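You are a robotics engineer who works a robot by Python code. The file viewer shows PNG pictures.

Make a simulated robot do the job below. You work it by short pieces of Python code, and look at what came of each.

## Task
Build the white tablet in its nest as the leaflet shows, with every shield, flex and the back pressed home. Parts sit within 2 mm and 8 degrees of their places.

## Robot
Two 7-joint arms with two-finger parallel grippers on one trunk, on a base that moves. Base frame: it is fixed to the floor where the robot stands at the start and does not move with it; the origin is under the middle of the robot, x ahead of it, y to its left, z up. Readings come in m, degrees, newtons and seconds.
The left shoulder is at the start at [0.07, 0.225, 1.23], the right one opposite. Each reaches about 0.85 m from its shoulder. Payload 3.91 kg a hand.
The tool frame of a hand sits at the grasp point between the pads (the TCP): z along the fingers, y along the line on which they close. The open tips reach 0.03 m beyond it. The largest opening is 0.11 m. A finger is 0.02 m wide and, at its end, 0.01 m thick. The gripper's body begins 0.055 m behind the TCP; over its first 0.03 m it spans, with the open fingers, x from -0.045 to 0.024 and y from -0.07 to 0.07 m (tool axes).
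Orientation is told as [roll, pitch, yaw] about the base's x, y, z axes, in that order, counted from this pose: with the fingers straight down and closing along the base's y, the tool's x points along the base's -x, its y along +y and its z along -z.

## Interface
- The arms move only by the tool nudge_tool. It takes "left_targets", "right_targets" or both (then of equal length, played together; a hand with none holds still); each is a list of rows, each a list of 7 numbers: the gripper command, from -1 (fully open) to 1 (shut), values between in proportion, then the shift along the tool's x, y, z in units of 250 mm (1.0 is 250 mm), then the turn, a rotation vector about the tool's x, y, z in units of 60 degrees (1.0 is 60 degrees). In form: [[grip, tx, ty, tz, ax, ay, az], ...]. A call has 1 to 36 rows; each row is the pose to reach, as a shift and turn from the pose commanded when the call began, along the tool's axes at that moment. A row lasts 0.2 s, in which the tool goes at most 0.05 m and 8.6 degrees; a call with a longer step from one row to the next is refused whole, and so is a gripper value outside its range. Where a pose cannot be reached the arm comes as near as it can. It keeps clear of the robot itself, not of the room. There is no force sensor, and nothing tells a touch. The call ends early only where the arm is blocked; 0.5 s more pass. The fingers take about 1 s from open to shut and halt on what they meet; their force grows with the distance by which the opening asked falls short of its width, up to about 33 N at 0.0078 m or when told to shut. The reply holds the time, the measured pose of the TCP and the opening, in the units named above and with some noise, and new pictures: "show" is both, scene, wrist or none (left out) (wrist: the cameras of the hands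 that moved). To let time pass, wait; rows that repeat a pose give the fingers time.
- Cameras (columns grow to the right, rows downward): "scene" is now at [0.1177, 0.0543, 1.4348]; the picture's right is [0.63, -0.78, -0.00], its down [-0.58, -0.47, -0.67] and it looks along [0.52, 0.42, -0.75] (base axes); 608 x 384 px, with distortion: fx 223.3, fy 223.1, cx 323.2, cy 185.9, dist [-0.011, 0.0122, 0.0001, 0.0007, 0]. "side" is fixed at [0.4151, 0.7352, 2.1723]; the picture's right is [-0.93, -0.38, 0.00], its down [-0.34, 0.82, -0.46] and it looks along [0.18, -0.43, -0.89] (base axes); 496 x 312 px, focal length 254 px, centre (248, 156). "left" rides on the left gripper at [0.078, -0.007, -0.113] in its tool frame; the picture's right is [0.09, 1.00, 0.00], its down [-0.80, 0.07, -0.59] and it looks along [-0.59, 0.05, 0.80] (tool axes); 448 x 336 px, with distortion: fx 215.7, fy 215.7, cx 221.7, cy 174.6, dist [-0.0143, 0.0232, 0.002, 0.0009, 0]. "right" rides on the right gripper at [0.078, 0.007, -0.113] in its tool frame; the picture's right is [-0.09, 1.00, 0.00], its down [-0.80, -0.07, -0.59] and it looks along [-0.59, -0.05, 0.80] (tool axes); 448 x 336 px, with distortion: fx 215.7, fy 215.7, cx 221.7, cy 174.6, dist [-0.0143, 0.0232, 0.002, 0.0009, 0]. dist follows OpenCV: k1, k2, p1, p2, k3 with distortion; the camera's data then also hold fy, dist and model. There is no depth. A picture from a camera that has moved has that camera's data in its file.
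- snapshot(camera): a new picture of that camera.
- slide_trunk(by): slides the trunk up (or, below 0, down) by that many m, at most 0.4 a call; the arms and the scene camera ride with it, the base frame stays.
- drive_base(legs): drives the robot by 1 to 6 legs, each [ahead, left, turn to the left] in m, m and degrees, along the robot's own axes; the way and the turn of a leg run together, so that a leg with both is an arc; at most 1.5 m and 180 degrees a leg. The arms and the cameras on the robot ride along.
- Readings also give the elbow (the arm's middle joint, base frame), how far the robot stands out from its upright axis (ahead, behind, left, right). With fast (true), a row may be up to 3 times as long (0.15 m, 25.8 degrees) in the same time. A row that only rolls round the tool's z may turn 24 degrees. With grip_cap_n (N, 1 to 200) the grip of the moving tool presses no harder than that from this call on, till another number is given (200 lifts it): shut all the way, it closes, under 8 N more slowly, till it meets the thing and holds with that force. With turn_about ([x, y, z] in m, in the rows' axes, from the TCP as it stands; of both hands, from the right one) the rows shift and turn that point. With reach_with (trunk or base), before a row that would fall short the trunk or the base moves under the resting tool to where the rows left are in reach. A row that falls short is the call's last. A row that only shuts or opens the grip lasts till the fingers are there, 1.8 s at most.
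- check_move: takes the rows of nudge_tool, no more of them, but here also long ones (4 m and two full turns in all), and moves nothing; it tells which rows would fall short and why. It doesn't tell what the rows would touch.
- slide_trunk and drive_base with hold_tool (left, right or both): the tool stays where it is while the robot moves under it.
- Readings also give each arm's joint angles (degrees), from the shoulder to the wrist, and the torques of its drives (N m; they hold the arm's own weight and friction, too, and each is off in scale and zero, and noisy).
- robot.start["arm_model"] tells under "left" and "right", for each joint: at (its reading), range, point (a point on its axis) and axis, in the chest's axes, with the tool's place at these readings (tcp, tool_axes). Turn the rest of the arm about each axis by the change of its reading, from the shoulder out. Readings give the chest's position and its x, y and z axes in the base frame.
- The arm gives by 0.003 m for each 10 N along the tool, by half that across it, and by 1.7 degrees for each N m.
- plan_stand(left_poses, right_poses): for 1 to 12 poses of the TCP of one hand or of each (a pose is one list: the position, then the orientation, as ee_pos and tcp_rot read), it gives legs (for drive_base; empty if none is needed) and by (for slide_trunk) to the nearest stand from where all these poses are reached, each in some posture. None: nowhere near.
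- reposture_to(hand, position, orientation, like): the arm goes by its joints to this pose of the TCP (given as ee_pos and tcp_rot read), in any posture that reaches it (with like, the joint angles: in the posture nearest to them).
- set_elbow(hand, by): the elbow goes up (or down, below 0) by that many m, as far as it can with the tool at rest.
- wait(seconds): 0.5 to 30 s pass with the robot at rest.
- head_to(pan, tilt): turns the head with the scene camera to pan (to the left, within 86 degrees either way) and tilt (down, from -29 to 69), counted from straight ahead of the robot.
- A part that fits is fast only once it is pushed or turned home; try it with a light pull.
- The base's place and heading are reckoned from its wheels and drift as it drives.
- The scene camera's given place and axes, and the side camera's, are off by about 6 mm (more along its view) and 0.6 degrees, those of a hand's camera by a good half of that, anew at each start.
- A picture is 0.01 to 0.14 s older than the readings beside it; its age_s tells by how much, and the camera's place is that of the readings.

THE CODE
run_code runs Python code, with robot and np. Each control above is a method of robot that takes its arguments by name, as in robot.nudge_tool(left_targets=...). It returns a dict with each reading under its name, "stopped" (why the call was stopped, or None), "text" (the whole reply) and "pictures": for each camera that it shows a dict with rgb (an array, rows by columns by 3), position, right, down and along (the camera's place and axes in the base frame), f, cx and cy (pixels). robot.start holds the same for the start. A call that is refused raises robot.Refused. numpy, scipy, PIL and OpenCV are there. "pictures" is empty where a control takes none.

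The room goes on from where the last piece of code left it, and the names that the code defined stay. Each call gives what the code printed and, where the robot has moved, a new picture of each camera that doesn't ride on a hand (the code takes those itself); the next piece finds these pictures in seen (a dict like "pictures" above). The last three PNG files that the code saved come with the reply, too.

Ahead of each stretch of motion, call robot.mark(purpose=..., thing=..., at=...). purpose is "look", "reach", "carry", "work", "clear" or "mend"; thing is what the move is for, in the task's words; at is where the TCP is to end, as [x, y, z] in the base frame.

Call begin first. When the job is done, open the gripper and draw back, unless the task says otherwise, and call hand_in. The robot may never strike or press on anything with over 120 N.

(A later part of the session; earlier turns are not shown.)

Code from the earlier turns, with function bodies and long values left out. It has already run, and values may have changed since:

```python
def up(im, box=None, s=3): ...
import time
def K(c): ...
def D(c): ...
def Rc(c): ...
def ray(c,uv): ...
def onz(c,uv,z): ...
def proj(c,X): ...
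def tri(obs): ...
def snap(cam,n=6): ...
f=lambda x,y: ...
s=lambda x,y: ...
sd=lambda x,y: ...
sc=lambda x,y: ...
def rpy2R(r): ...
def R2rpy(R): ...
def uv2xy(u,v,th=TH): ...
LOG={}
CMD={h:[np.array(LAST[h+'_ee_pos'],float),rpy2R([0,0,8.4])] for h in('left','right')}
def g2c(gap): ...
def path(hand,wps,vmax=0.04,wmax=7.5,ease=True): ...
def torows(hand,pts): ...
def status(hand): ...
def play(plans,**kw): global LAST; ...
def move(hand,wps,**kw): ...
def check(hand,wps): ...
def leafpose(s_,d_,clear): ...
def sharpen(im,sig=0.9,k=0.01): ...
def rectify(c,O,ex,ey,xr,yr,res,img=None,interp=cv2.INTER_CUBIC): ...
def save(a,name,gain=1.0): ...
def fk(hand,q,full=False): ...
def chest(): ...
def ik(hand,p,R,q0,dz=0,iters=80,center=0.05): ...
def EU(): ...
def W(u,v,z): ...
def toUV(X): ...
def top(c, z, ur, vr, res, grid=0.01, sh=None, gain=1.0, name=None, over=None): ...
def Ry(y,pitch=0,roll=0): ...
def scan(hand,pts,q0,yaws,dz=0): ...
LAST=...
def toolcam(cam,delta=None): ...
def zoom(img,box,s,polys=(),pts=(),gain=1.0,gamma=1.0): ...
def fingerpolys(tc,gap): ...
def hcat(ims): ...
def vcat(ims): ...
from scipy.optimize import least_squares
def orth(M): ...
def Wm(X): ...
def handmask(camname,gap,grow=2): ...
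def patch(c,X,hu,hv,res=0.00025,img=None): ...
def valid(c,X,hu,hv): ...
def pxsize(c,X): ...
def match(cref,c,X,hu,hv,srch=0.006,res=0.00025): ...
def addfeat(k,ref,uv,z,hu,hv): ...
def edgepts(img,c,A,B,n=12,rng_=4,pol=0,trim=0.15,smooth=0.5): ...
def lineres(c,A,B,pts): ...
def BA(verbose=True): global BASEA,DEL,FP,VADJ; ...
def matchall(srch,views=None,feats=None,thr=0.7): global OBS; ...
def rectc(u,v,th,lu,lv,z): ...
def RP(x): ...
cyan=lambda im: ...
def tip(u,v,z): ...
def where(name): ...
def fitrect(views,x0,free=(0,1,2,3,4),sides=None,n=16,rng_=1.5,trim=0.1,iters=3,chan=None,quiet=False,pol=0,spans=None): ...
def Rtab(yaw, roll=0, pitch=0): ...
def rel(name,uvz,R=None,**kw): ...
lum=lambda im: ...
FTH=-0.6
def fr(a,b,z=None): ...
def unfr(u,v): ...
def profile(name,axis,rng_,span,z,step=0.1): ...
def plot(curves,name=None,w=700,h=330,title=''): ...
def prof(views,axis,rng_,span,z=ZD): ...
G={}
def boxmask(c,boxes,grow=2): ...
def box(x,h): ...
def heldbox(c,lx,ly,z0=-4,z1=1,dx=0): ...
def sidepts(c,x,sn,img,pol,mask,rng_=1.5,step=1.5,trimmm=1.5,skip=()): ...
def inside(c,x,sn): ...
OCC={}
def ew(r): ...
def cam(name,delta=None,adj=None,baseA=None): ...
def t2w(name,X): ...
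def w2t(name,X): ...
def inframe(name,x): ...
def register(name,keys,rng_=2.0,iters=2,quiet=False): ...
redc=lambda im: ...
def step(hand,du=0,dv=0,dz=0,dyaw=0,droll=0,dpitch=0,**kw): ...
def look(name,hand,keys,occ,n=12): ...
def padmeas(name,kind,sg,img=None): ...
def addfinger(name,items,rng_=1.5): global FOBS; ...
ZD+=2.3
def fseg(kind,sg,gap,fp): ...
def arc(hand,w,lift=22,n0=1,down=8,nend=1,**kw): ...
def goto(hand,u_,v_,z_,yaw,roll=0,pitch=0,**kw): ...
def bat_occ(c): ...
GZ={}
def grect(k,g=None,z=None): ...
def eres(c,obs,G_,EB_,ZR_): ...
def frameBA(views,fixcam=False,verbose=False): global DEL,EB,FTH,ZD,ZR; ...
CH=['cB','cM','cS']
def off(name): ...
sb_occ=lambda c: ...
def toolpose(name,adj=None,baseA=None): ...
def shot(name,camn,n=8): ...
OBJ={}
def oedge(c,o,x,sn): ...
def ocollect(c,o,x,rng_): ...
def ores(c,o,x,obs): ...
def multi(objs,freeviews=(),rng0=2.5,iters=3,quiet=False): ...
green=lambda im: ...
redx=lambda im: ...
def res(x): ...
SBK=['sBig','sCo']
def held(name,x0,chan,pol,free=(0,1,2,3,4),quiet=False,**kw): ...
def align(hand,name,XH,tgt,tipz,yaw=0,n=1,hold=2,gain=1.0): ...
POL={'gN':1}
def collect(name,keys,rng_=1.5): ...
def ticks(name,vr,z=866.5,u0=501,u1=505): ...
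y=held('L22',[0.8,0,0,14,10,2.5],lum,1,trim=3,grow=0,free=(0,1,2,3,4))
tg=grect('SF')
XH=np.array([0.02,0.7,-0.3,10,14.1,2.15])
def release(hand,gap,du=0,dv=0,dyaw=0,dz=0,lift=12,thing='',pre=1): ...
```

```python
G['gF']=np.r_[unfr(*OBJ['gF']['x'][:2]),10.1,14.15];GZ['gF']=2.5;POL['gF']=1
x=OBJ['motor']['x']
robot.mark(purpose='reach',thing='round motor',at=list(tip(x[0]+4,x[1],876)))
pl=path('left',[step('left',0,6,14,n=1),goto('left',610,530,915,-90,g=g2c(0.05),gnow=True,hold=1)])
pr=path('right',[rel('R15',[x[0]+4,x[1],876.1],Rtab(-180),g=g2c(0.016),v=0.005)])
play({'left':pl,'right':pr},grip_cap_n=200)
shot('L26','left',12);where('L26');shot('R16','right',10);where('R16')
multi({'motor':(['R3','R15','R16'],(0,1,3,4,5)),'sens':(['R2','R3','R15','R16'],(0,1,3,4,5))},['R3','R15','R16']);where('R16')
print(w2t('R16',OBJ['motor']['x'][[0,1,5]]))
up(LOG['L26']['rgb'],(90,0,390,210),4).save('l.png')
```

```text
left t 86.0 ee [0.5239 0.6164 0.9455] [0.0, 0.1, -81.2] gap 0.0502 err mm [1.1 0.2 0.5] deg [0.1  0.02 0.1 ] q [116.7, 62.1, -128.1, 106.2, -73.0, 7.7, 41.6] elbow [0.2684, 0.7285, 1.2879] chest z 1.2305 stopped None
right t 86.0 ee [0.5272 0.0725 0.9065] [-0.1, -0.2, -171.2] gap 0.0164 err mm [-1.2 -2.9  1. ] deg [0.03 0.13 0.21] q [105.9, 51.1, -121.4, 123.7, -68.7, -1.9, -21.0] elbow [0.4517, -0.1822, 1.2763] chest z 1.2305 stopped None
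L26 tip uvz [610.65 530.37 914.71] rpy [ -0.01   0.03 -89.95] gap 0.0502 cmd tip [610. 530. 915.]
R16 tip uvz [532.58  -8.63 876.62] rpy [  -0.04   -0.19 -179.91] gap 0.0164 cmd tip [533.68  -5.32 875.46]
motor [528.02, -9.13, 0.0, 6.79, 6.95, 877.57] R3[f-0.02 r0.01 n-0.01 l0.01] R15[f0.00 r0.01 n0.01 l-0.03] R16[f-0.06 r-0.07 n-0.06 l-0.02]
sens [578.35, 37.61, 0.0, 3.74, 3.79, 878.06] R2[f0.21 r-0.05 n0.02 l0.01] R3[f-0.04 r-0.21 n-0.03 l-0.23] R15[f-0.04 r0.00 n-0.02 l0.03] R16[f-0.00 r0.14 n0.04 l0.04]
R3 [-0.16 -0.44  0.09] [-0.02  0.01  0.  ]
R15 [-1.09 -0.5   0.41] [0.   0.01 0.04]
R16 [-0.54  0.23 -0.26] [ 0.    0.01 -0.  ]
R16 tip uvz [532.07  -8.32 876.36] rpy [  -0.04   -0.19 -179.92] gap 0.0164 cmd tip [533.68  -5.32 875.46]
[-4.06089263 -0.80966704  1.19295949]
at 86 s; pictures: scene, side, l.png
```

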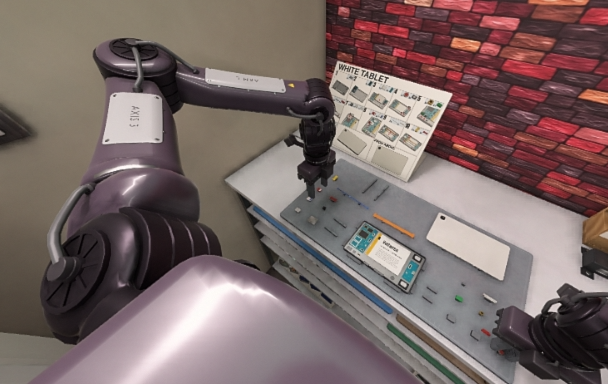

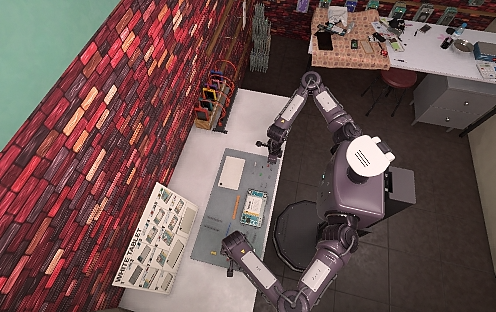

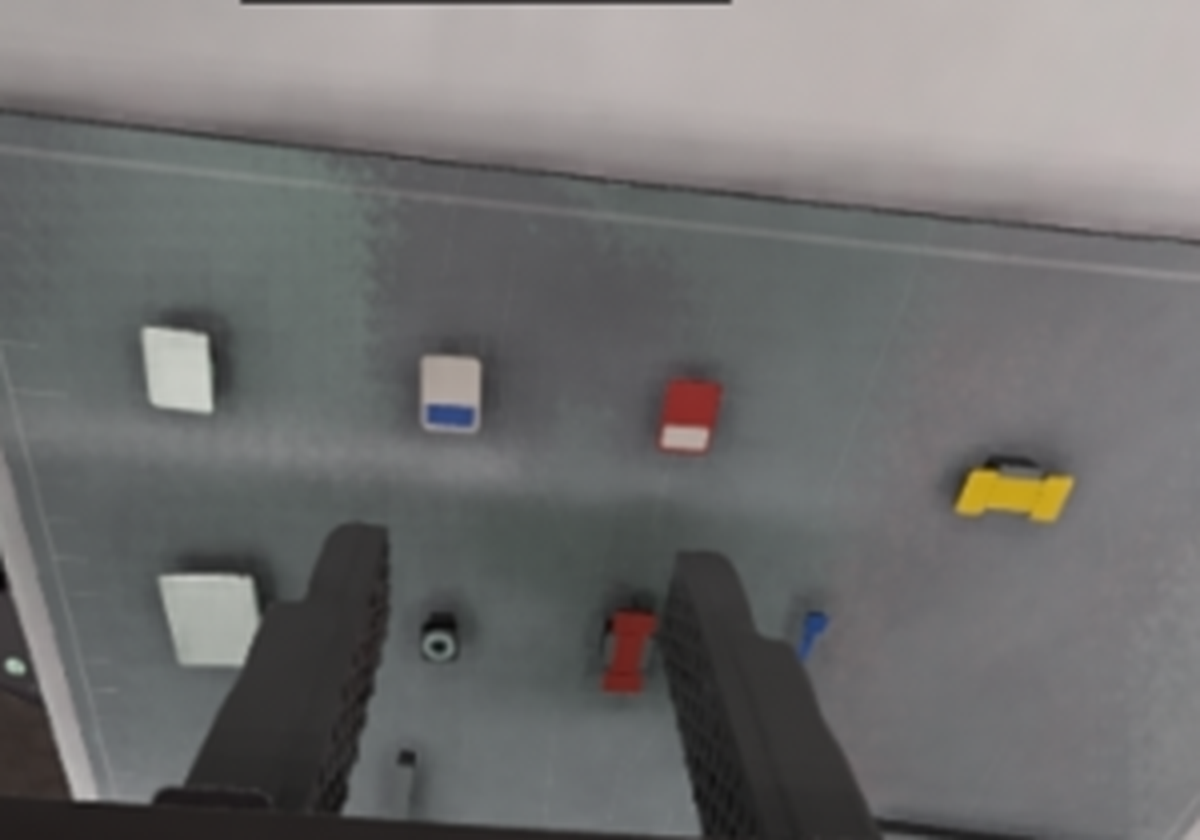

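```python
move('right',[step('right',0,-0.6,-1.0,n=1,hold=1),dict(g=1.0)],grip_cap_n=8)
shot('R17','right',8)
multi({'sens':(['R2','R3','R15','R16','R17'],(0,1,3,4,5))},['R3','R15','R16','R17'],quiet=True);where('R17')
# round pocket from earlier views
OBJ['pm']=dict(x=np.r_[fr(-43.3,-47),FTH,9.3,9.3,ZD],chan=lum,pol=-1,trim=4)
def circle(name,x0,chan,pol,rng_=1.5,n=24,quiet=False,grow=1):
    c=cam(name);x=np.array(x0,float);img=chan(c['rgbf']);mask=handmask(c['cam'],c['gap'],grow)
    for it in range(3):
        P_=[]
        for a in np.linspace(0,2*np.pi,n,endpoint=False):
            e=np.array([np.cos(a),np.sin(a)]);t=np.array([-e[1],e[0]]);m=x[:2]+e*x[2]/2
            A=Wm(np.r_[m-t*.2,x[3]]/1e3);B=Wm(np.r_[m+t*.2,x[3]]/1e3);q=proj(c,[A,B,Wm(np.r_[x[:2],x[3]]/1e3)]);d=q[1]-q[0];sg=np.sign(np.array([-d[1],d[0]])@(q[2]-q[0]))
            if mask[int(round(q[0,1])),int(round(q[0,0]))]: continue
            pt,st=edgepts(img,c,A,B,1,rng_ if it==0 else 1,pol=pol*sg,trim=.5);P_.append(toUV(onz(c,pt,x[3]/1e3))[0,:2]*1e3)
        P_=np.array(P_);s_=least_squares(lambda y:np.linalg.norm(P_-y[:2],axis=1)-y[2]/2,x[:3],loss='cauchy',f_scale=.2);x[:3]=s_.x
    if not quiet: print(name,x.round(2),len(P_),'rms %.2f'%np.median(np.abs(s_.fun)))
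    return x
pp=[unfr(*circle(v,[*fr(-43.3,-47),9.3,ZD],lum,-1)[:2]) for v in['R1','R6','R8','R11','R14','L14','L18']];print(np.round(pp,2))
PM=np.median(pp,0)
y=circle('T:R17',[-4,0,6.8,2.2],redx,1,grow=0)
o=off('R17');tg=fr(*PM)
robot.mark(purpose='carry',thing='round motor',at=list(tip(tg[0]-y[0],tg[1],874.5)))
move('right',arc('right',goto('right',tg[0]-y[0]+o[0],tg[1]+o[1],ZD+7+o[2],-180+FTH,g=1.0),lift=18))
look('R18','right',['RIM','gN','gF']+SBK,lambda c:[heldbox(c,9,9,-2.5,1.5,dx=-4)],n=10)
y=circle('T:R18',y,redx,1,grow=0)
up(LOG['R18']['rgb'],(140,40,340,190),6).save('r.png')
```

```text
right t 87.6 ee [0.5273 0.0726 0.9055] [0.0, -0.5, -171.7] gap 0.0088 err mm [-1.2 -2.3  1. ] deg [-0.11  0.41 -0.29] q [105.7, 51.0, -121.4, 123.4, -68.7, -1.8, -20.7] elbow [0.4558, -0.1874, 1.2766] chest z 1.2306 stopped None
R17 tip uvz [532.35  -8.06 875.54] rpy [  0.03  -0.47 179.56] gap 0.0088 cmd tip [533.68  -5.92 874.46]
R1 [529.04 228.76  10.57 872.97] 24 rms 0.06
R6 [529.17 228.72  10.63 872.97] 24 rms 0.03
R8 [529.14 228.82  10.63 872.97] 24 rms 0.06
R11 [528.94 228.81  10.55 872.97] 24 rms 0.06
R14 [529.02 228.85  10.48 872.97] 24 rms 0.05
L14 [529.18 228.85  10.74 872.97] 24 rms 0.07
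L18 [529.4  228.81  10.62 872.97] 24 rms 0.06
[[-42.55 -47.61]
 [-42.42 -47.65]
 [-42.45 -47.55]
 [-42.65 -47.56]
 [-42.57 -47.52]
 [-42.41 -47.52]
 [-42.2  -47.56]]
T:R17 [-3.41  0.11  7.04  2.2 ] 24 rms 0.02
right t 90.9 ee [0.4912 0.3082 0.9087] [0.1, -0.1, -171.8] gap 0.0088 err mm [-1.6 -0.8 -0.2] deg [-0.11  0.08 -0.01] q [101.8, 5.2, -111.9, 104.0, -67.0, 6.4, 7.9] elbow [0.5207, 0.0412, 1.2836] chest z 1.2296 stopped None
R18 adj [ 0.49 -0.72  0.53] [0.24 0.1  0.14] RIM.r -0.28 RIM.n 0.04 RIM.l -0.00 gN.f -0.10 gN.r 0.09 gF.n -0.03 sBig.f -0.15 sBig.r 0.08 sBig.n -0.33 sBig.l -0.17 sCo.f -0.12 sCo.r -0.07 sCo.n -0.25 sCo.l -0.12
R18 tip uvz [532.69 229.4  878.72] rpy [ -0.11  -0.2  179.65] gap 0.0088 cmd tip [533.88 230.95 878.89]
T:R18 [-3.46  0.06  7.06  2.2 ] 24 rms 0.02
at 91 s; pictures: scene, side, r.png
```

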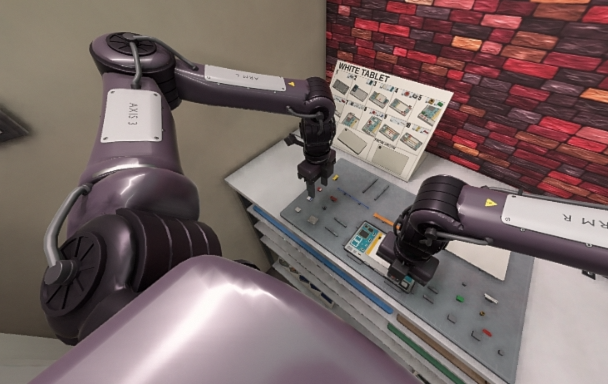

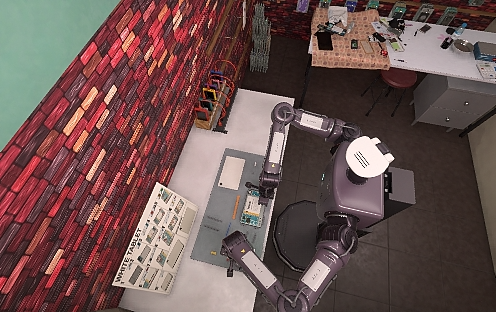

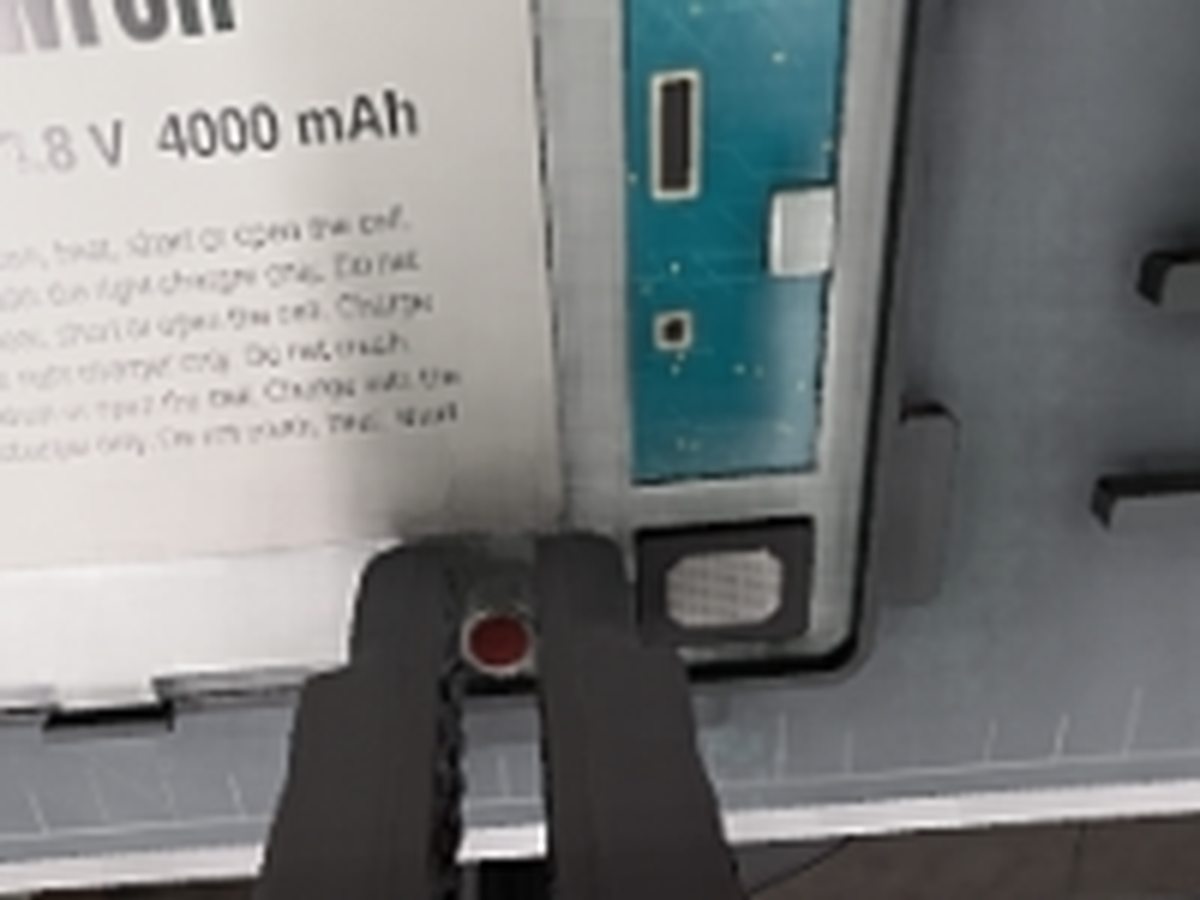

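```python
for v in ['R8','R14']: collect(v,['SF','RIM']+SBK+(['SN'] if v=='R8' else ['gN']),1.2)
collect('L25',['RIM','gN','gF']+SBK,1.2) if False else None
OCC['L25']=lambda c:[];collect('L25',['RIM','gN','gF']+SBK,1.2)
OCC['R14']=lambda c:[];collect('R14',['SF','RIM','gN']+SBK,1.2)
collect('R18',['RIM','gN','gF']+SBK,1.2)
FV=['R1','R2','R4','R8','R14','R18','L1','L5','L18','L25']
t=time.time();frameBA(FV,verbose=True);print(time.time()-t)
PM=np.median([unfr(*circle(v,[*fr(*PM),10.5,ZD],lum,-1,quiet=True)[:2]) for v in['R1','R8','R14','L18']],0);print(PM)
y=circle('T:R18',y,redx,1,grow=0)
XH=np.array([y[0],y[1],0,7,7,2.2]);w=align('right','R18',XH,PM,1.8)
```

```text
FTH -0.57 ZD 872.64 ZR 2.38 {'left': ([0.01, 0.1, 0.0], [-0.23, -0.29, 1.68], [-0.15, -0.19, 0.04]), 'right': ([-0.01, -0.13, -0.0], [-2.16, -0.92, -1.44], [-0.18, -0.08, 0.01])}
{'M': [9.44, 66.34, 85.07, 44.82], 'B': [9.36, -7.71, 80.82, 96.75], 'SF': [43.35, -75.57, 16.79, 22.76], 'S': [1.35, -75.6, 56.82, 22.8], 'SN': [-40.72, -75.59, 16.88, 22.8], 'J': [-43.72, 80.32, 9.76, 14.67], 'X': [-43.7, 64.22, 7.67, 7.9], 'RIM': [1.31, 0.21, 107.51, 185.02], 'cB': [17.61, 72.63, 20.27, 24.41], 'cM': [40.56, 64.57, 11.52, 14.53], 'cS': [42.58, 80.6, 7.43, 7.31], 'sBig': [11.61, -69.65, 9.83, 2.79], 'sCo': [-8.48, -69.56, 1.92, 1.83], 'gN': [-40.42, -75.5, 10.11, 14.13], 'gF': [43.2, -75.49, 10.24, 14.23]} {'cB': -1.17, 'cM': -1.2, 'cS': -1.14, 'sBig': 0.15, 'sCo': -0.13, 'gN': 2.6, 'gF': 2.66}
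R1 [ 0.13  0.5  -0.3 ] [ 0.01  0.   -0.02] 
R2 [-0.08 -0.26 -0.1 ] [-0.02  0.02 -0.08] 
R4 [-1.94  0.35  0.  ] [0.   0.04 0.04] 
R8 [-0.28  0.59  0.37] [-0.02 -0.03  0.08] SF.f 0.23
R14 [ 0.69 -0.13 -0.3 ] [-0.03 -0.02 -0.  ] sBig.r 0.17
R18 [ 0.18 -0.47  0.3 ] [0.07 0.03 0.14] sBig.f -0.23 sBig.n -0.27
L1 [-0.06 -0.49 -0.25] [-0.02  0.02 -0.09] M.l 0.28 B.n 0.18 X.n 0.19 RIM.l -0.24
L5 [ 0.24  0.44 -0.06] [ 0.02 -0.06 -0.12] M.l -0.16
L18 [ 0.88 -0.77 -0.3 ] [-0.08  0.19  0.04] SN.f -0.19
L25 [-0.54  0.15  1.02] [-0.01  0.02  0.06] sBig.n 0.18 sBig.l 0.18
59.18377065658569
[-42.66346847 -47.56322181]
T:R18 [-3.45  0.06  7.06  2.2 ] 24 rms 0.02
offset [0.12 0.82] yaw 0.22 tip 5.85
at 91 s; pictures: none, as the robot has not moved
```

```python
move('right',[align('right','R18',XH,PM,2.0,yaw=0.2,hold=1,n=2)])
look('R19','right',['RIM','gN','gF']+SBK,OCC['R18'],n=8)
y=circle('T:R19',y,redx,1,grow=0)
w=align('right','R19',XH,PM,1.8)
print(LOG['R18']['last']['right_joint torques'],LAST['right_joint torques'])
```

```text
offset [0.12 0.82] yaw 0.02 tip 5.85
right t 91.6 ee [0.4916 0.3062 0.9054] [0.1, -0.1, -171.8] gap 0.0088 err mm [-1.2 -2.   0.4] deg [-0.11  0.08  0.01] q [101.4, 5.3, -112.3, 104.0, -66.7, 5.9, 7.8] elbow [0.5212, 0.0436, 1.2827] chest z 1.2296 stopped None
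R19 adj [-0.38 -0.49 -0.73] [0.   0.02 0.11] RIM.r -0.07 RIM.n -0.03 RIM.l 0.01 gN.f -0.01 gN.r 0.03 gF.n -0.02 sBig.f -0.22 sBig.r -0.27 sBig.n -0.24 sBig.l -0.15 sCo.f -0.03 sCo.r 0.03 sCo.n 0.04 sCo.l -0.12
R19 tip uvz [532.13 227.96 874.58] rpy [  0.11  -0.08 179.61] gap 0.0088 cmd tip [533.76 230.13 875.04]
T:R19 [-3.43  0.05  7.05  2.2 ] 24 rms 0.02
offset [-0.18 -0.82] yaw 0.18 tip 1.94
[13.19, 0.77, 5.82, -0.66, -0.07, -0.02, 0.04] [12.91, 0.57, 5.91, -0.34, 0.04, -0.07, 0.08]
at 92 s; pictures: scene, side
```

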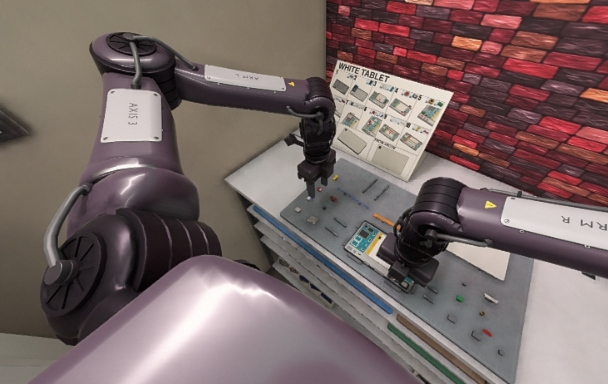

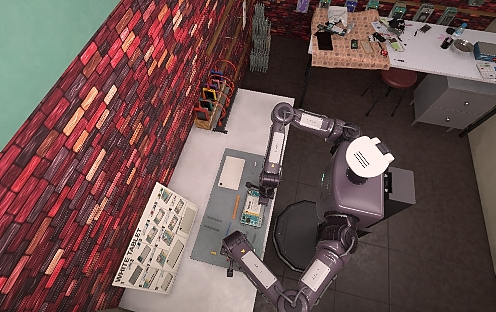

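```python
move('right',[step('right',0.1,0.5,-0.2,n=1,hold=1)])
look('R20','right',['RIM','gN','gF']+SBK,OCC['R18'],n=8)
w=align('right','R20',XH,PM,1.8)
print(LAST['right_joint torques'])
```

```text
right t 92.1 ee [0.4913 0.3063 0.9054] [0.1, -0.1, -171.8] gap 0.0088 err mm [-1.5 -2.4  0.6] deg [-0.11  0.08  0.01] q [101.4, 5.3, -112.3, 104.0, -66.7, 5.9, 7.8] elbow [0.5212, 0.0436, 1.2827] chest z 1.2296 stopped None
R20 adj [-0.3  -0.5  -0.72] [0.02 0.07 0.13] RIM.r -0.07 RIM.n -0.01 RIM.l 0.01 gN.f -0.05 gN.r 0.08 gF.n 0.05 sBig.f -0.08 sBig.r -0.46 sBig.n -0.20 sBig.l -0.21 sCo.f 0.02 sCo.r 0.06 sCo.n -0.03 sCo.l -0.16
R20 tip uvz [531.9  228.09 874.6 ] rpy [  0.08  -0.12 179.64] gap 0.0088 cmd tip [533.86 230.63 874.84]
offset [-0.41 -0.69] yaw 0.21 tip 1.96
[13.12, 0.96, 5.89, -0.58, -0.06, 0.01, 0.05]
at 92 s; pictures: scene, side
```

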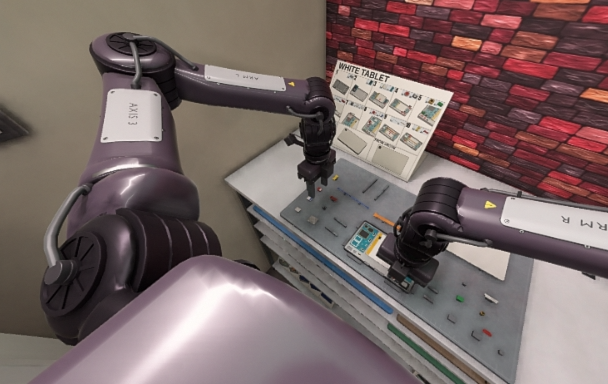

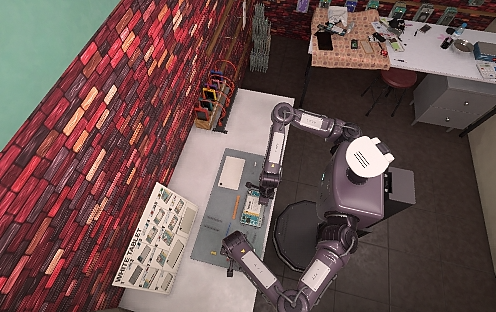

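```python
move('right',[step('right',0.3,0.55,0,n=1,hold=1)])
look('R21','right',['RIM','gN','gF']+SBK,OCC['R18'],n=8)
w=align('right','R21',XH,PM,1.8)
print(LAST['right_joint torques'])
```

```text
right t 93.0 ee [0.4916 0.3065 0.9057] [0.1, -0.1, -171.8] gap 0.0088 err mm [-1.4 -2.8  0.9] deg [-0.11  0.08  0.01] q [101.4, 5.1, -112.3, 103.8, -66.7, 6.0, 7.7] elbow [0.5212, 0.0436, 1.2827] chest z 1.2296 stopped None
R21 adj [ 0.12  0.77 -0.91] [0.03 0.05 0.07] RIM.r -0.06 RIM.n -0.02 RIM.l 0.01 gN.f -0.08 gN.r 0.10 gF.n 0.04 sBig.f -0.05 sBig.r -0.13 sBig.n -0.19 sBig.l -0.11 sCo.f -0.03 sCo.r -0.26 sCo.n -0.08 sCo.l -0.17
R21 tip uvz [532.45 228.81 874.43] rpy [  0.12  -0.13 179.65] gap 0.0088 cmd tip [534.16 231.18 874.84]
offset [0.14 0.03] yaw 0.22 tip 1.79
[12.77, 0.87, 5.82, -0.55, 0.02, -0.03, 0.02]
at 93 s; pictures: scene, side
```

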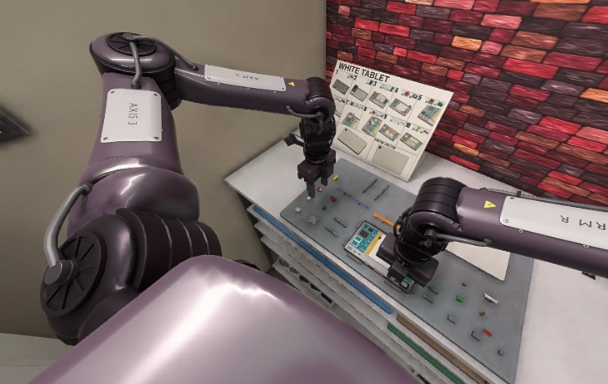

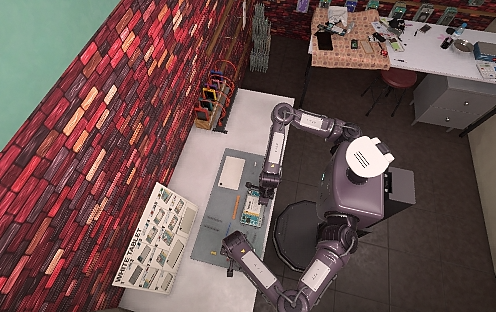

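```python
release('right',0.0128,thing='round motor',pre=0)
look('R22','right',['RIM','gN','gF']+SBK,lambda c:[],n=10)
up(LOG['R22']['rgb'],(170,90,300,180),8).save('r.png')
y=circle('R22',[*fr(*PM),7,ZD+0.6],redx,1,grow=0);print(unfr(*y[:2])-PM)
for k in['sens','jack']: print(k,OBJ[k]['x'])
multi({'sens':(['R2','R3','R15','R16','R17'],(0,1,3,4,5)),'jack':(['R2','R3','R9','R10'],range(7))},['R3','R9','R10','R15','R16','R17'])
```

```text
right t 94.5 ee [0.4924 0.3069 0.916 ] [0.1, -0.1, -171.8] gap 0.013 err mm [-0.6 -2.4 -0.8] deg [-0.11  0.08  0.01] q [102.5, 5.6, -111.1, 104.3, -67.7, 7.2, 7.9] elbow [0.5184, 0.0398, 1.286] chest z 1.2296 stopped None
R22 adj [ 0.3  -0.35 -0.24] [0.1  0.06 0.08] RIM.r -0.10 RIM.n -0.01 RIM.l 0.02 gN.f -0.07 gN.r 0.08 gF.n 0.08 sBig.f -0.04 sBig.r -0.14 sBig.n -0.27 sBig.l -0.15 sCo.f 0.08 sCo.r 0.07 sCo.n -0.05 sCo.l -0.11
R22 tip uvz [533.37 228.57 885.97] rpy [  0.05  -0.15 179.61] gap 0.013 cmd tip [534.16 231.18 886.84]
R22 [528.77 228.76   7.03 873.24] 24 rms 0.05
[-0.09809138 -0.10459843]
sens [578.3083036   37.68414312   0.           3.69830965   3.75562559 878.1627332 ]
jack [578.72592135  86.72874867   3.93810037   8.8996342   14.10926584 879.41426238   1.66123382]
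sens [577.86, 37.92, 0.0, 3.7, 3.76, 878.02] R2[f0.17 r-0.07 n0.05 l0.02] R3[f-0.04 r-0.18 n-0.07 l-0.29] R15[f-0.06 r0.01 n-0.03 l-0.01] R16[f-0.03 r0.08 n-0.00 l0.03] R17[f0.05 r0.06 n0.05 l0.02]
jack [578.44, 86.21, 3.93, 9.08, 14.64, 877.92, 0.94] R2[f0.08 r0.06 n-0.02 l0.02] R3[f-0.01 r-0.05 n0.00] R9[f0.03 r0.04 n0.04 l0.03] R10[f-0.08 r-0.06 n-0.03 l-0.13]
R3 [-0.62 -0.29  0.06] [-0.01  0.02  0.03]
R9 [-1.31 -0.12  0.01] [-0.01  0.01 -0.  ]
R10 [-0.77 -0.4  -0.23] [-0.    0.02 -0.01]
R15 [-1.74 -0.21  0.03] [-0.    0.01  0.01]
R16 [-0.91  0.18  0.18] [0.01 0.   0.03]
R17 [-0.02  0.01  0.06] [ 0. -0.  0.]
at 95 s; pictures: scene, side, r.png
```

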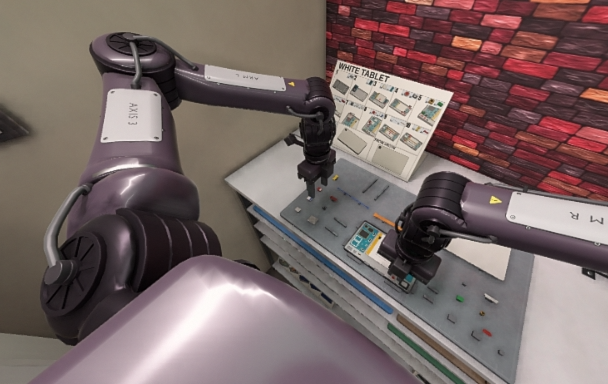

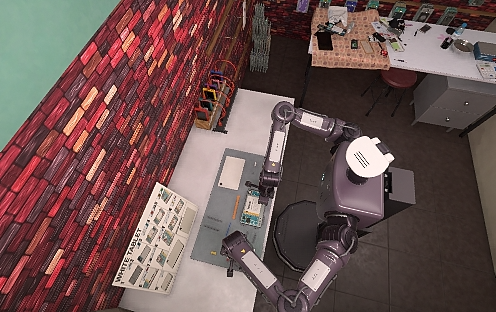

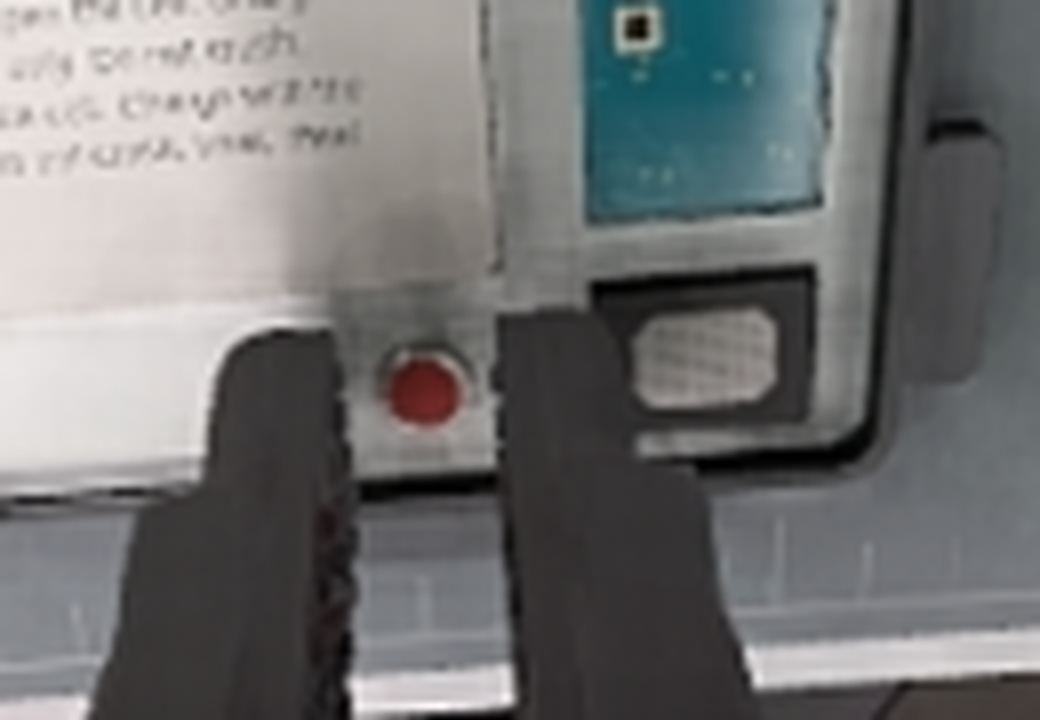

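```python
gold=lambda im:(im[...,0]+im[...,1])/2-im[...,2]
OBJ['sensO']=dict(x=np.array([577.9,37.9,0,7,7,878.1,2]),chan=gold,pol=1,trim=1.5)
multi({'sensO':(['R3','R15','R16'],(0,1,2,3,4,6))})
hcat([top(cam(v),0.8781,(0.566,0.59),(0.026,0.05),0.00006,0.01) for v in['R3','R15','R17']]).save('r.png')
X=fr(*G['X'][:2]);J=fr(*G['J'][:2]);print(X,J)
check('right',[goto('right',582,38,900,-180),goto('right',X[0]+6,X[1]+3,885,-180.5),goto('right',X[0]+6,X[1]+3,874,-180.5),goto('right',J[0]+2,J[1]+3,878,-180.5),goto('right',J[0]+2,J[1]+3,878,-90.5)])
for y_ in(-90,-180,-270): print(ik('right',tip(J[0],J[1],877),Ry(y_),LAST['right_joint angles'])[:3])
```

```text
sensO [577.92, 37.86, -4.6, 7.57, 7.85, 878.1, 1.4] R3[f-0.05 r0.11 n-0.01 l0.13] R15[f-0.02 r-0.02 n-0.24 l-0.21] R16[f-0.01 r-0.07 n0.40 l-0.06]
[528.9372173  340.65341144] [529.07685684 356.74989027]
27 every row is in reach
(array([ 103.07560449,  -20.09930091, -114.267196  ,   79.34231822,  -63.68375309,   17.12392533,  -79.56816554]), np.float64(3.0812824280057485e-16), np.float64(2.9006990914994653))
(array([ 102.15839489,  -19.77955384, -113.406592  ,   79.03090378,  -64.87872964,   16.22405958,    9.68344592]), np.float64(1.489662852362455e-16), np.float64(3.220446156817392))
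(array([ 100.59528999,  -19.27368635, -111.92131612,   78.50117057,  -66.86943454,   14.650748  ,   98.46511392]), np.float64(2.8307014646699725e-16), np.float64(3.7263136528248033))
at 95 s; pictures: scene, side, r.png
```

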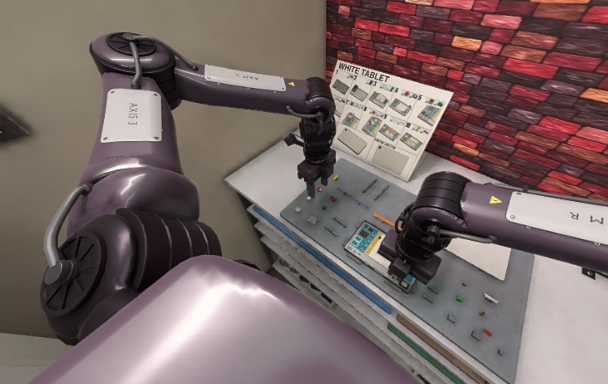

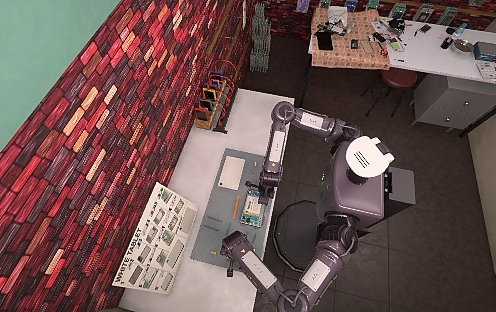

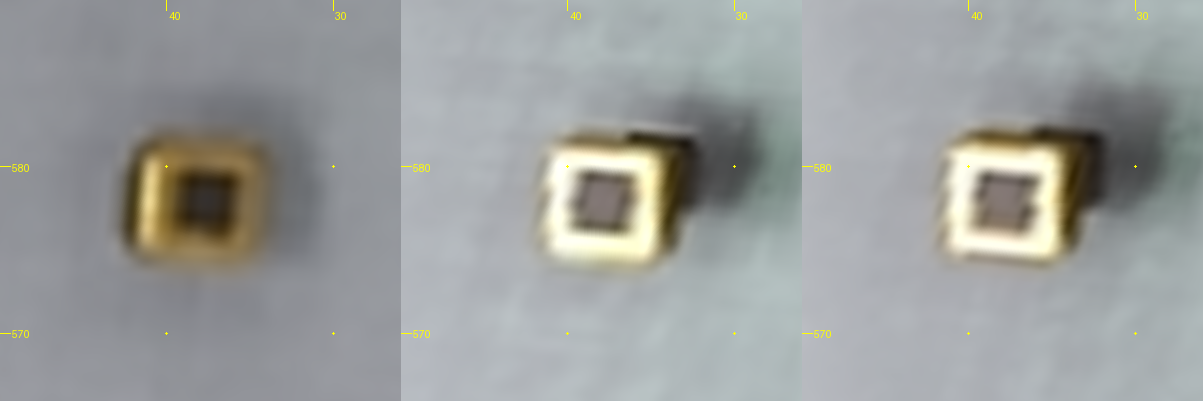

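```python
o=np.array([1.4,2.8,-0.6]);x=OBJ['sens']['x']
robot.mark(purpose='reach',thing='gold sensor',at=list(tip(x[0]+4,x[1],876)))
move('right',arc('right',goto('right',x[0]+4+o[0],x[1]-0.3+o[1],886+o[2],-184,g=g2c(0.015)),lift=16),grip_cap_n=200)
shot('R23','right',10);where('R23')
OBJ['sens']['x'][2]=-4
OBJ['wkey']=dict(x=np.array([624.3,29.8,-0.5,3.3,28,877.3]),chan=lum,pol=1,sides=['far','left','right'],trim=1)
multi({'sens':(['R2','R3','R15','R16','R17','R23'],(0,1,2,3,4,5)),'jack':(['R2','R3','R9','R10','R23'],range(7))},['R3','R9','R10','R15','R16','R17','R23']);where('R23')
print(w2t('R23',OBJ['sens']['x'][[0,1,5]]))
up(LOG['R23']['rgb'],(120,40,320,200),6).save('r.png')
```

```text
right t 97.5 ee [0.5698 0.1262 0.9169] [0.2, -0.2, -175.3] gap 0.0148 err mm [-0.6 -2.   1.5] deg [-0.22  0.18  0.  ] q [107.2, 37.8, -120.6, 113.0, -66.8, 5.0, -13.7] elbow [0.4913, -0.1263, 1.2933] chest z 1.2308 stopped None
R23 tip uvz [582.23  38.25 886.82] rpy [  0.23  -0.28 175.96] gap 0.0148 cmd tip [583.26  40.42 885.4 ]
sens [577.93, 37.95, -6.31, 3.7, 3.75, 877.86] R2[f0.16 r-0.19 n0.02 l0.12] R3[f-0.02 r-0.09 n-0.12 l-0.41] R15[f-0.05 r0.03 n-0.03 l0.02] R16[f-0.02 r0.05 n0.01 l0.05] R17[f0.07 r0.03 n0.06 l0.03] R23[f-0.05 r-0.03 n0.03 l-0.04]
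jack [578.42, 86.29, 3.97, 8.96, 14.17, 878.46, 1.6] R2[f0.02 r0.07 n-0.05 l-0.06] R3[f-0.09 r-0.04 n-0.04 l0.09] R9[f0.07 r-0.02 n0.08 l-0.04] R10[f-0.02 r-0.11 n0.02 l-0.18] R23[f0.02 r0.09 n-0.01 l0.07]
R3 [-0.65 -0.    0.62] [0.   0.02 0.08]
R9 [-1.24 -0.17 -0.03] [-0.    0.02 -0.  ]
R10 [-0.71 -0.44 -0.22] [ 0.    0.02 -0.01]
R15 [-1.64 -0.22  0.04] [-0.    0.01  0.01]
R16 [-0.81  0.17  0.18] [0.01 0.   0.02]
R17 [0.08 0.   0.03] [ 0. -0. -0.]
R23 [-0.09 -0.19  0.14] [-0.02  0.   -0.05]
R23 tip uvz [582.11  38.07 886.95] rpy [  0.25  -0.29 175.91] gap 0.0148 cmd tip [583.26  40.42 885.4 ]
[-4.11166321 -0.38003822 -9.12181128]
at 98 s; pictures: scene, side, r.png
```

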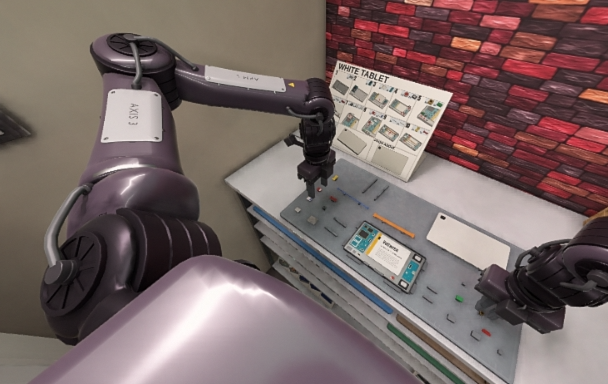

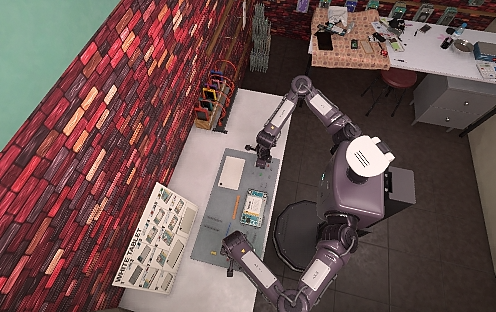

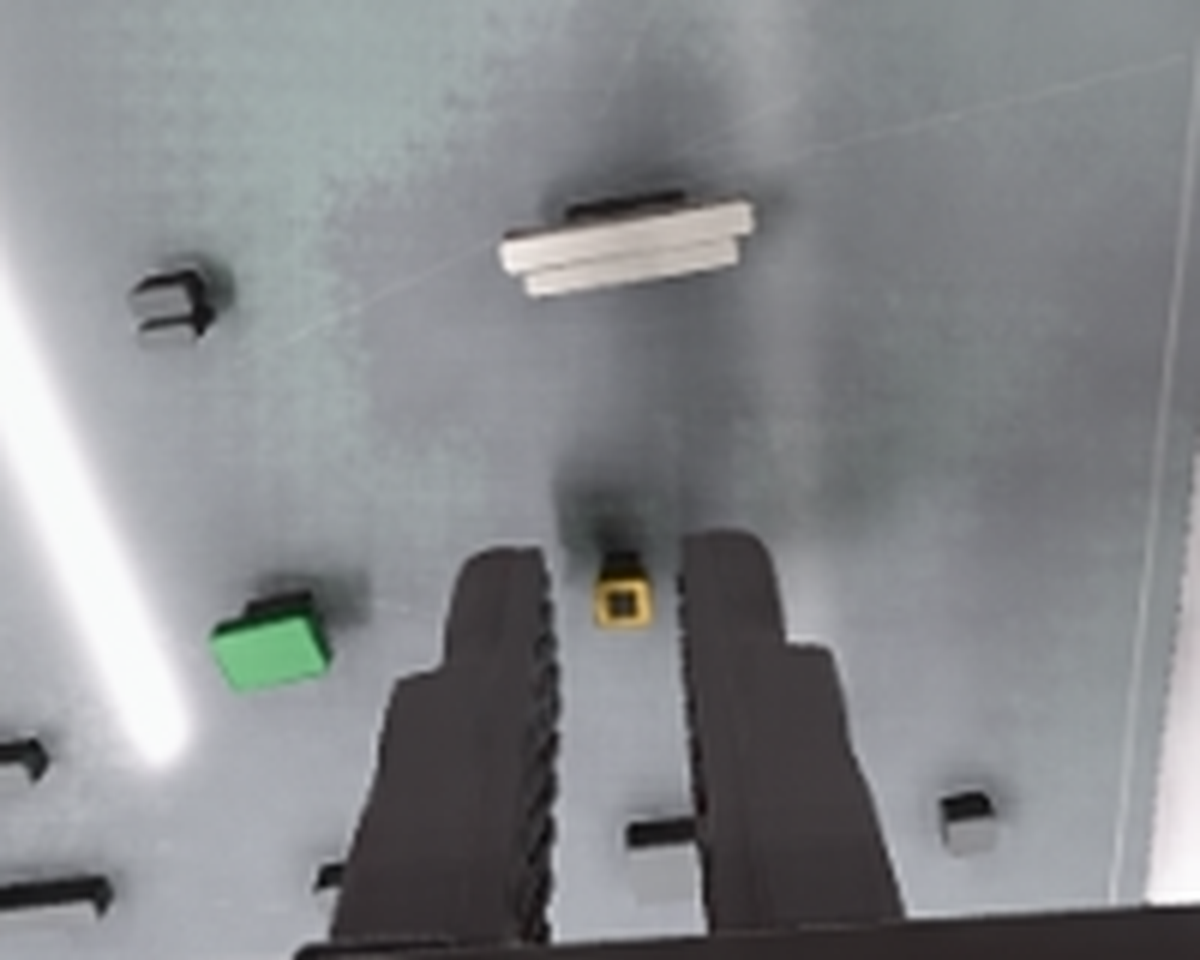

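```python
x=OBJ['sens']['x']
move('right',[rel('R23',[x[0]+4,x[1]-0.35,876.0],Rtab(-185.3),v=0.006,hold=1),dict(g=1.0)],grip_cap_n=8)
shot('R24','right',10)
multi({'sens':(['R2','R3','R15','R16','R17','R23'],(0,1,2,3,4,5)),'jack':(['R2','R3','R9','R10','R23','R24'],range(7))},['R3','R9','R10','R15','R16','R17','R23','R24'],quiet=True);X,_=where('R24')
print(OBJ['sens']['x'],w2t('R24',OBJ['sens']['x'][[0,1,5]]))
XH=held('R24',[-4,0,0,3.7,3.7,OBJ['sens']['x'][5]-X[2]],lum,-1,trim=1,grow=0)
up(LOG['R24']['rgb'],(190,110,260,170),10).save('r.png')
```

```text
right t 99.3 ee [0.5693 0.1256 0.9047] [-0.3, 0.1, -176.7] gap 0.0061 err mm [-0.9 -1.9  0.3] deg [ 0.04  0.19 -0.19] q [107.2, 37.9, -122.4, 113.3, -64.6, 3.8, -12.4] elbow [0.4889, -0.1322, 1.2889] chest z 1.2285 stopped None
R24 tip uvz [581.2   37.12 874.89] rpy [ -0.22   0.09 174.59] gap 0.0061 cmd tip [583.09  39.95 874.45]
[577.93812735  37.96846703  -6.33281251   3.70284677   3.74687088 877.87177949] [-3.31874654  0.54460624  2.98506827]
_ [-4.58, 0.08, 1.45, 3.72, 3.81, 2.98] T:R24[f-0.00 r-0.00 n0.04 l-0.00]
at 99 s; pictures: scene, side, r.png
```

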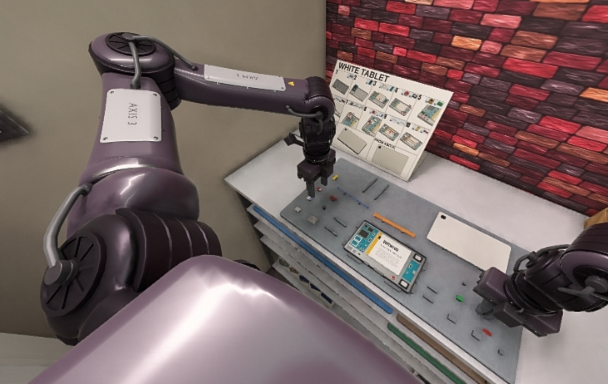

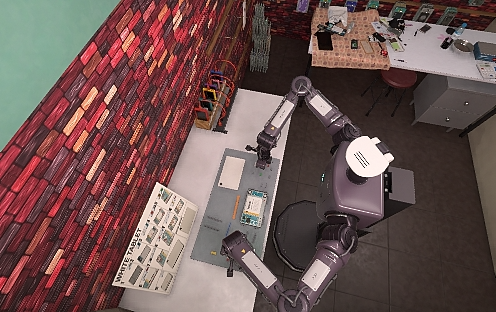

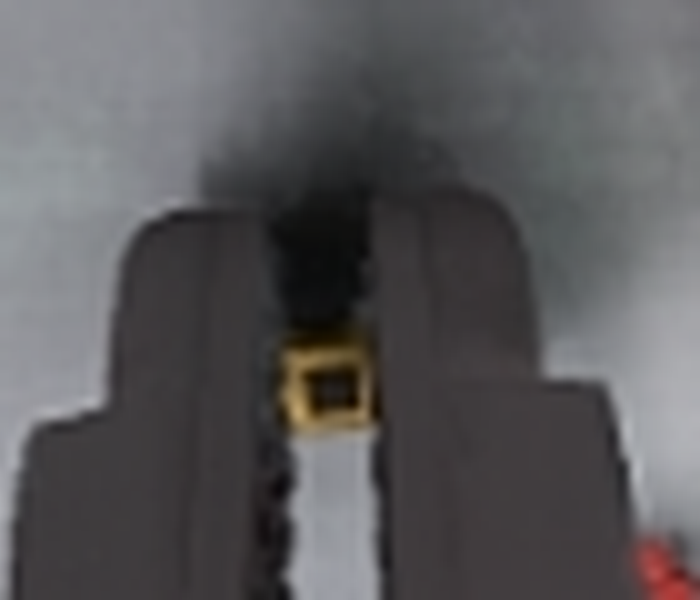

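```python
XH=np.array([-4.5,0.05,0,3.7,3.7,2.9]);tg=fr(*G['X'][:2]);o=np.array([1.6,2.2,0.0])
robot.mark(purpose='carry',thing='gold sensor',at=list(tip(tg[0]+4.5,tg[1],874)))
move('right',arc('right',goto('right',tg[0]+4.5+o[0],tg[1]+o[1],ZD+6.5+o[2],-180+FTH,g=1.0),lift=18))
look('R25','right',['RIM','J']+CH,lambda c:[heldbox(c,7,7,-3,1,dx=-4.5)],n=10)
held('R25',XH,lum,-1,trim=1,grow=0)
up(LOG['R25']['rgb'],(140,20,320,190),6).save('r.png')
w=align('right','R25',XH,G['X'],1.5)
```

```text
right t 102.6 ee [0.476  0.4166 0.9083] [0.2, -0.3, -171.8] gap 0.0061 err mm [-1.  -3.2 -0.8] deg [-0.24  0.27  0.07] q [98.8, -15.0, -109.7, 81.9, -69.3, 11.4, 7.6] elbow [0.493, 0.1405, 1.2719] chest z 1.2324 stopped None
R25 adj [ 0.14  0.88 -0.61] [-0.5   0.02 -0.03] RIM.r 0.01 RIM.n 0.06 RIM.l -0.05 cB.f -0.43 cB.r -0.11 cB.n -0.05 cB.l -0.09 cM.r -0.02 cM.n -0.15 cM.l -0.16 cS.r -0.35 cS.n -0.27 cS.l -0.20
R25 tip uvz [533.84 340.29 877.79] rpy [  0.69  -0.35 179.52] gap 0.0061 cmd tip [535.04 342.85 879.14]
_ [-4.53, 0.09, 0.48, 3.65, 3.78, 2.9] T:R25[f0.01 r-0.01 n-0.01 l0.02]
offset [ 0.42 -0.24] yaw 0.08 tip 5.14
at 103 s; pictures: scene, side, r.png
```

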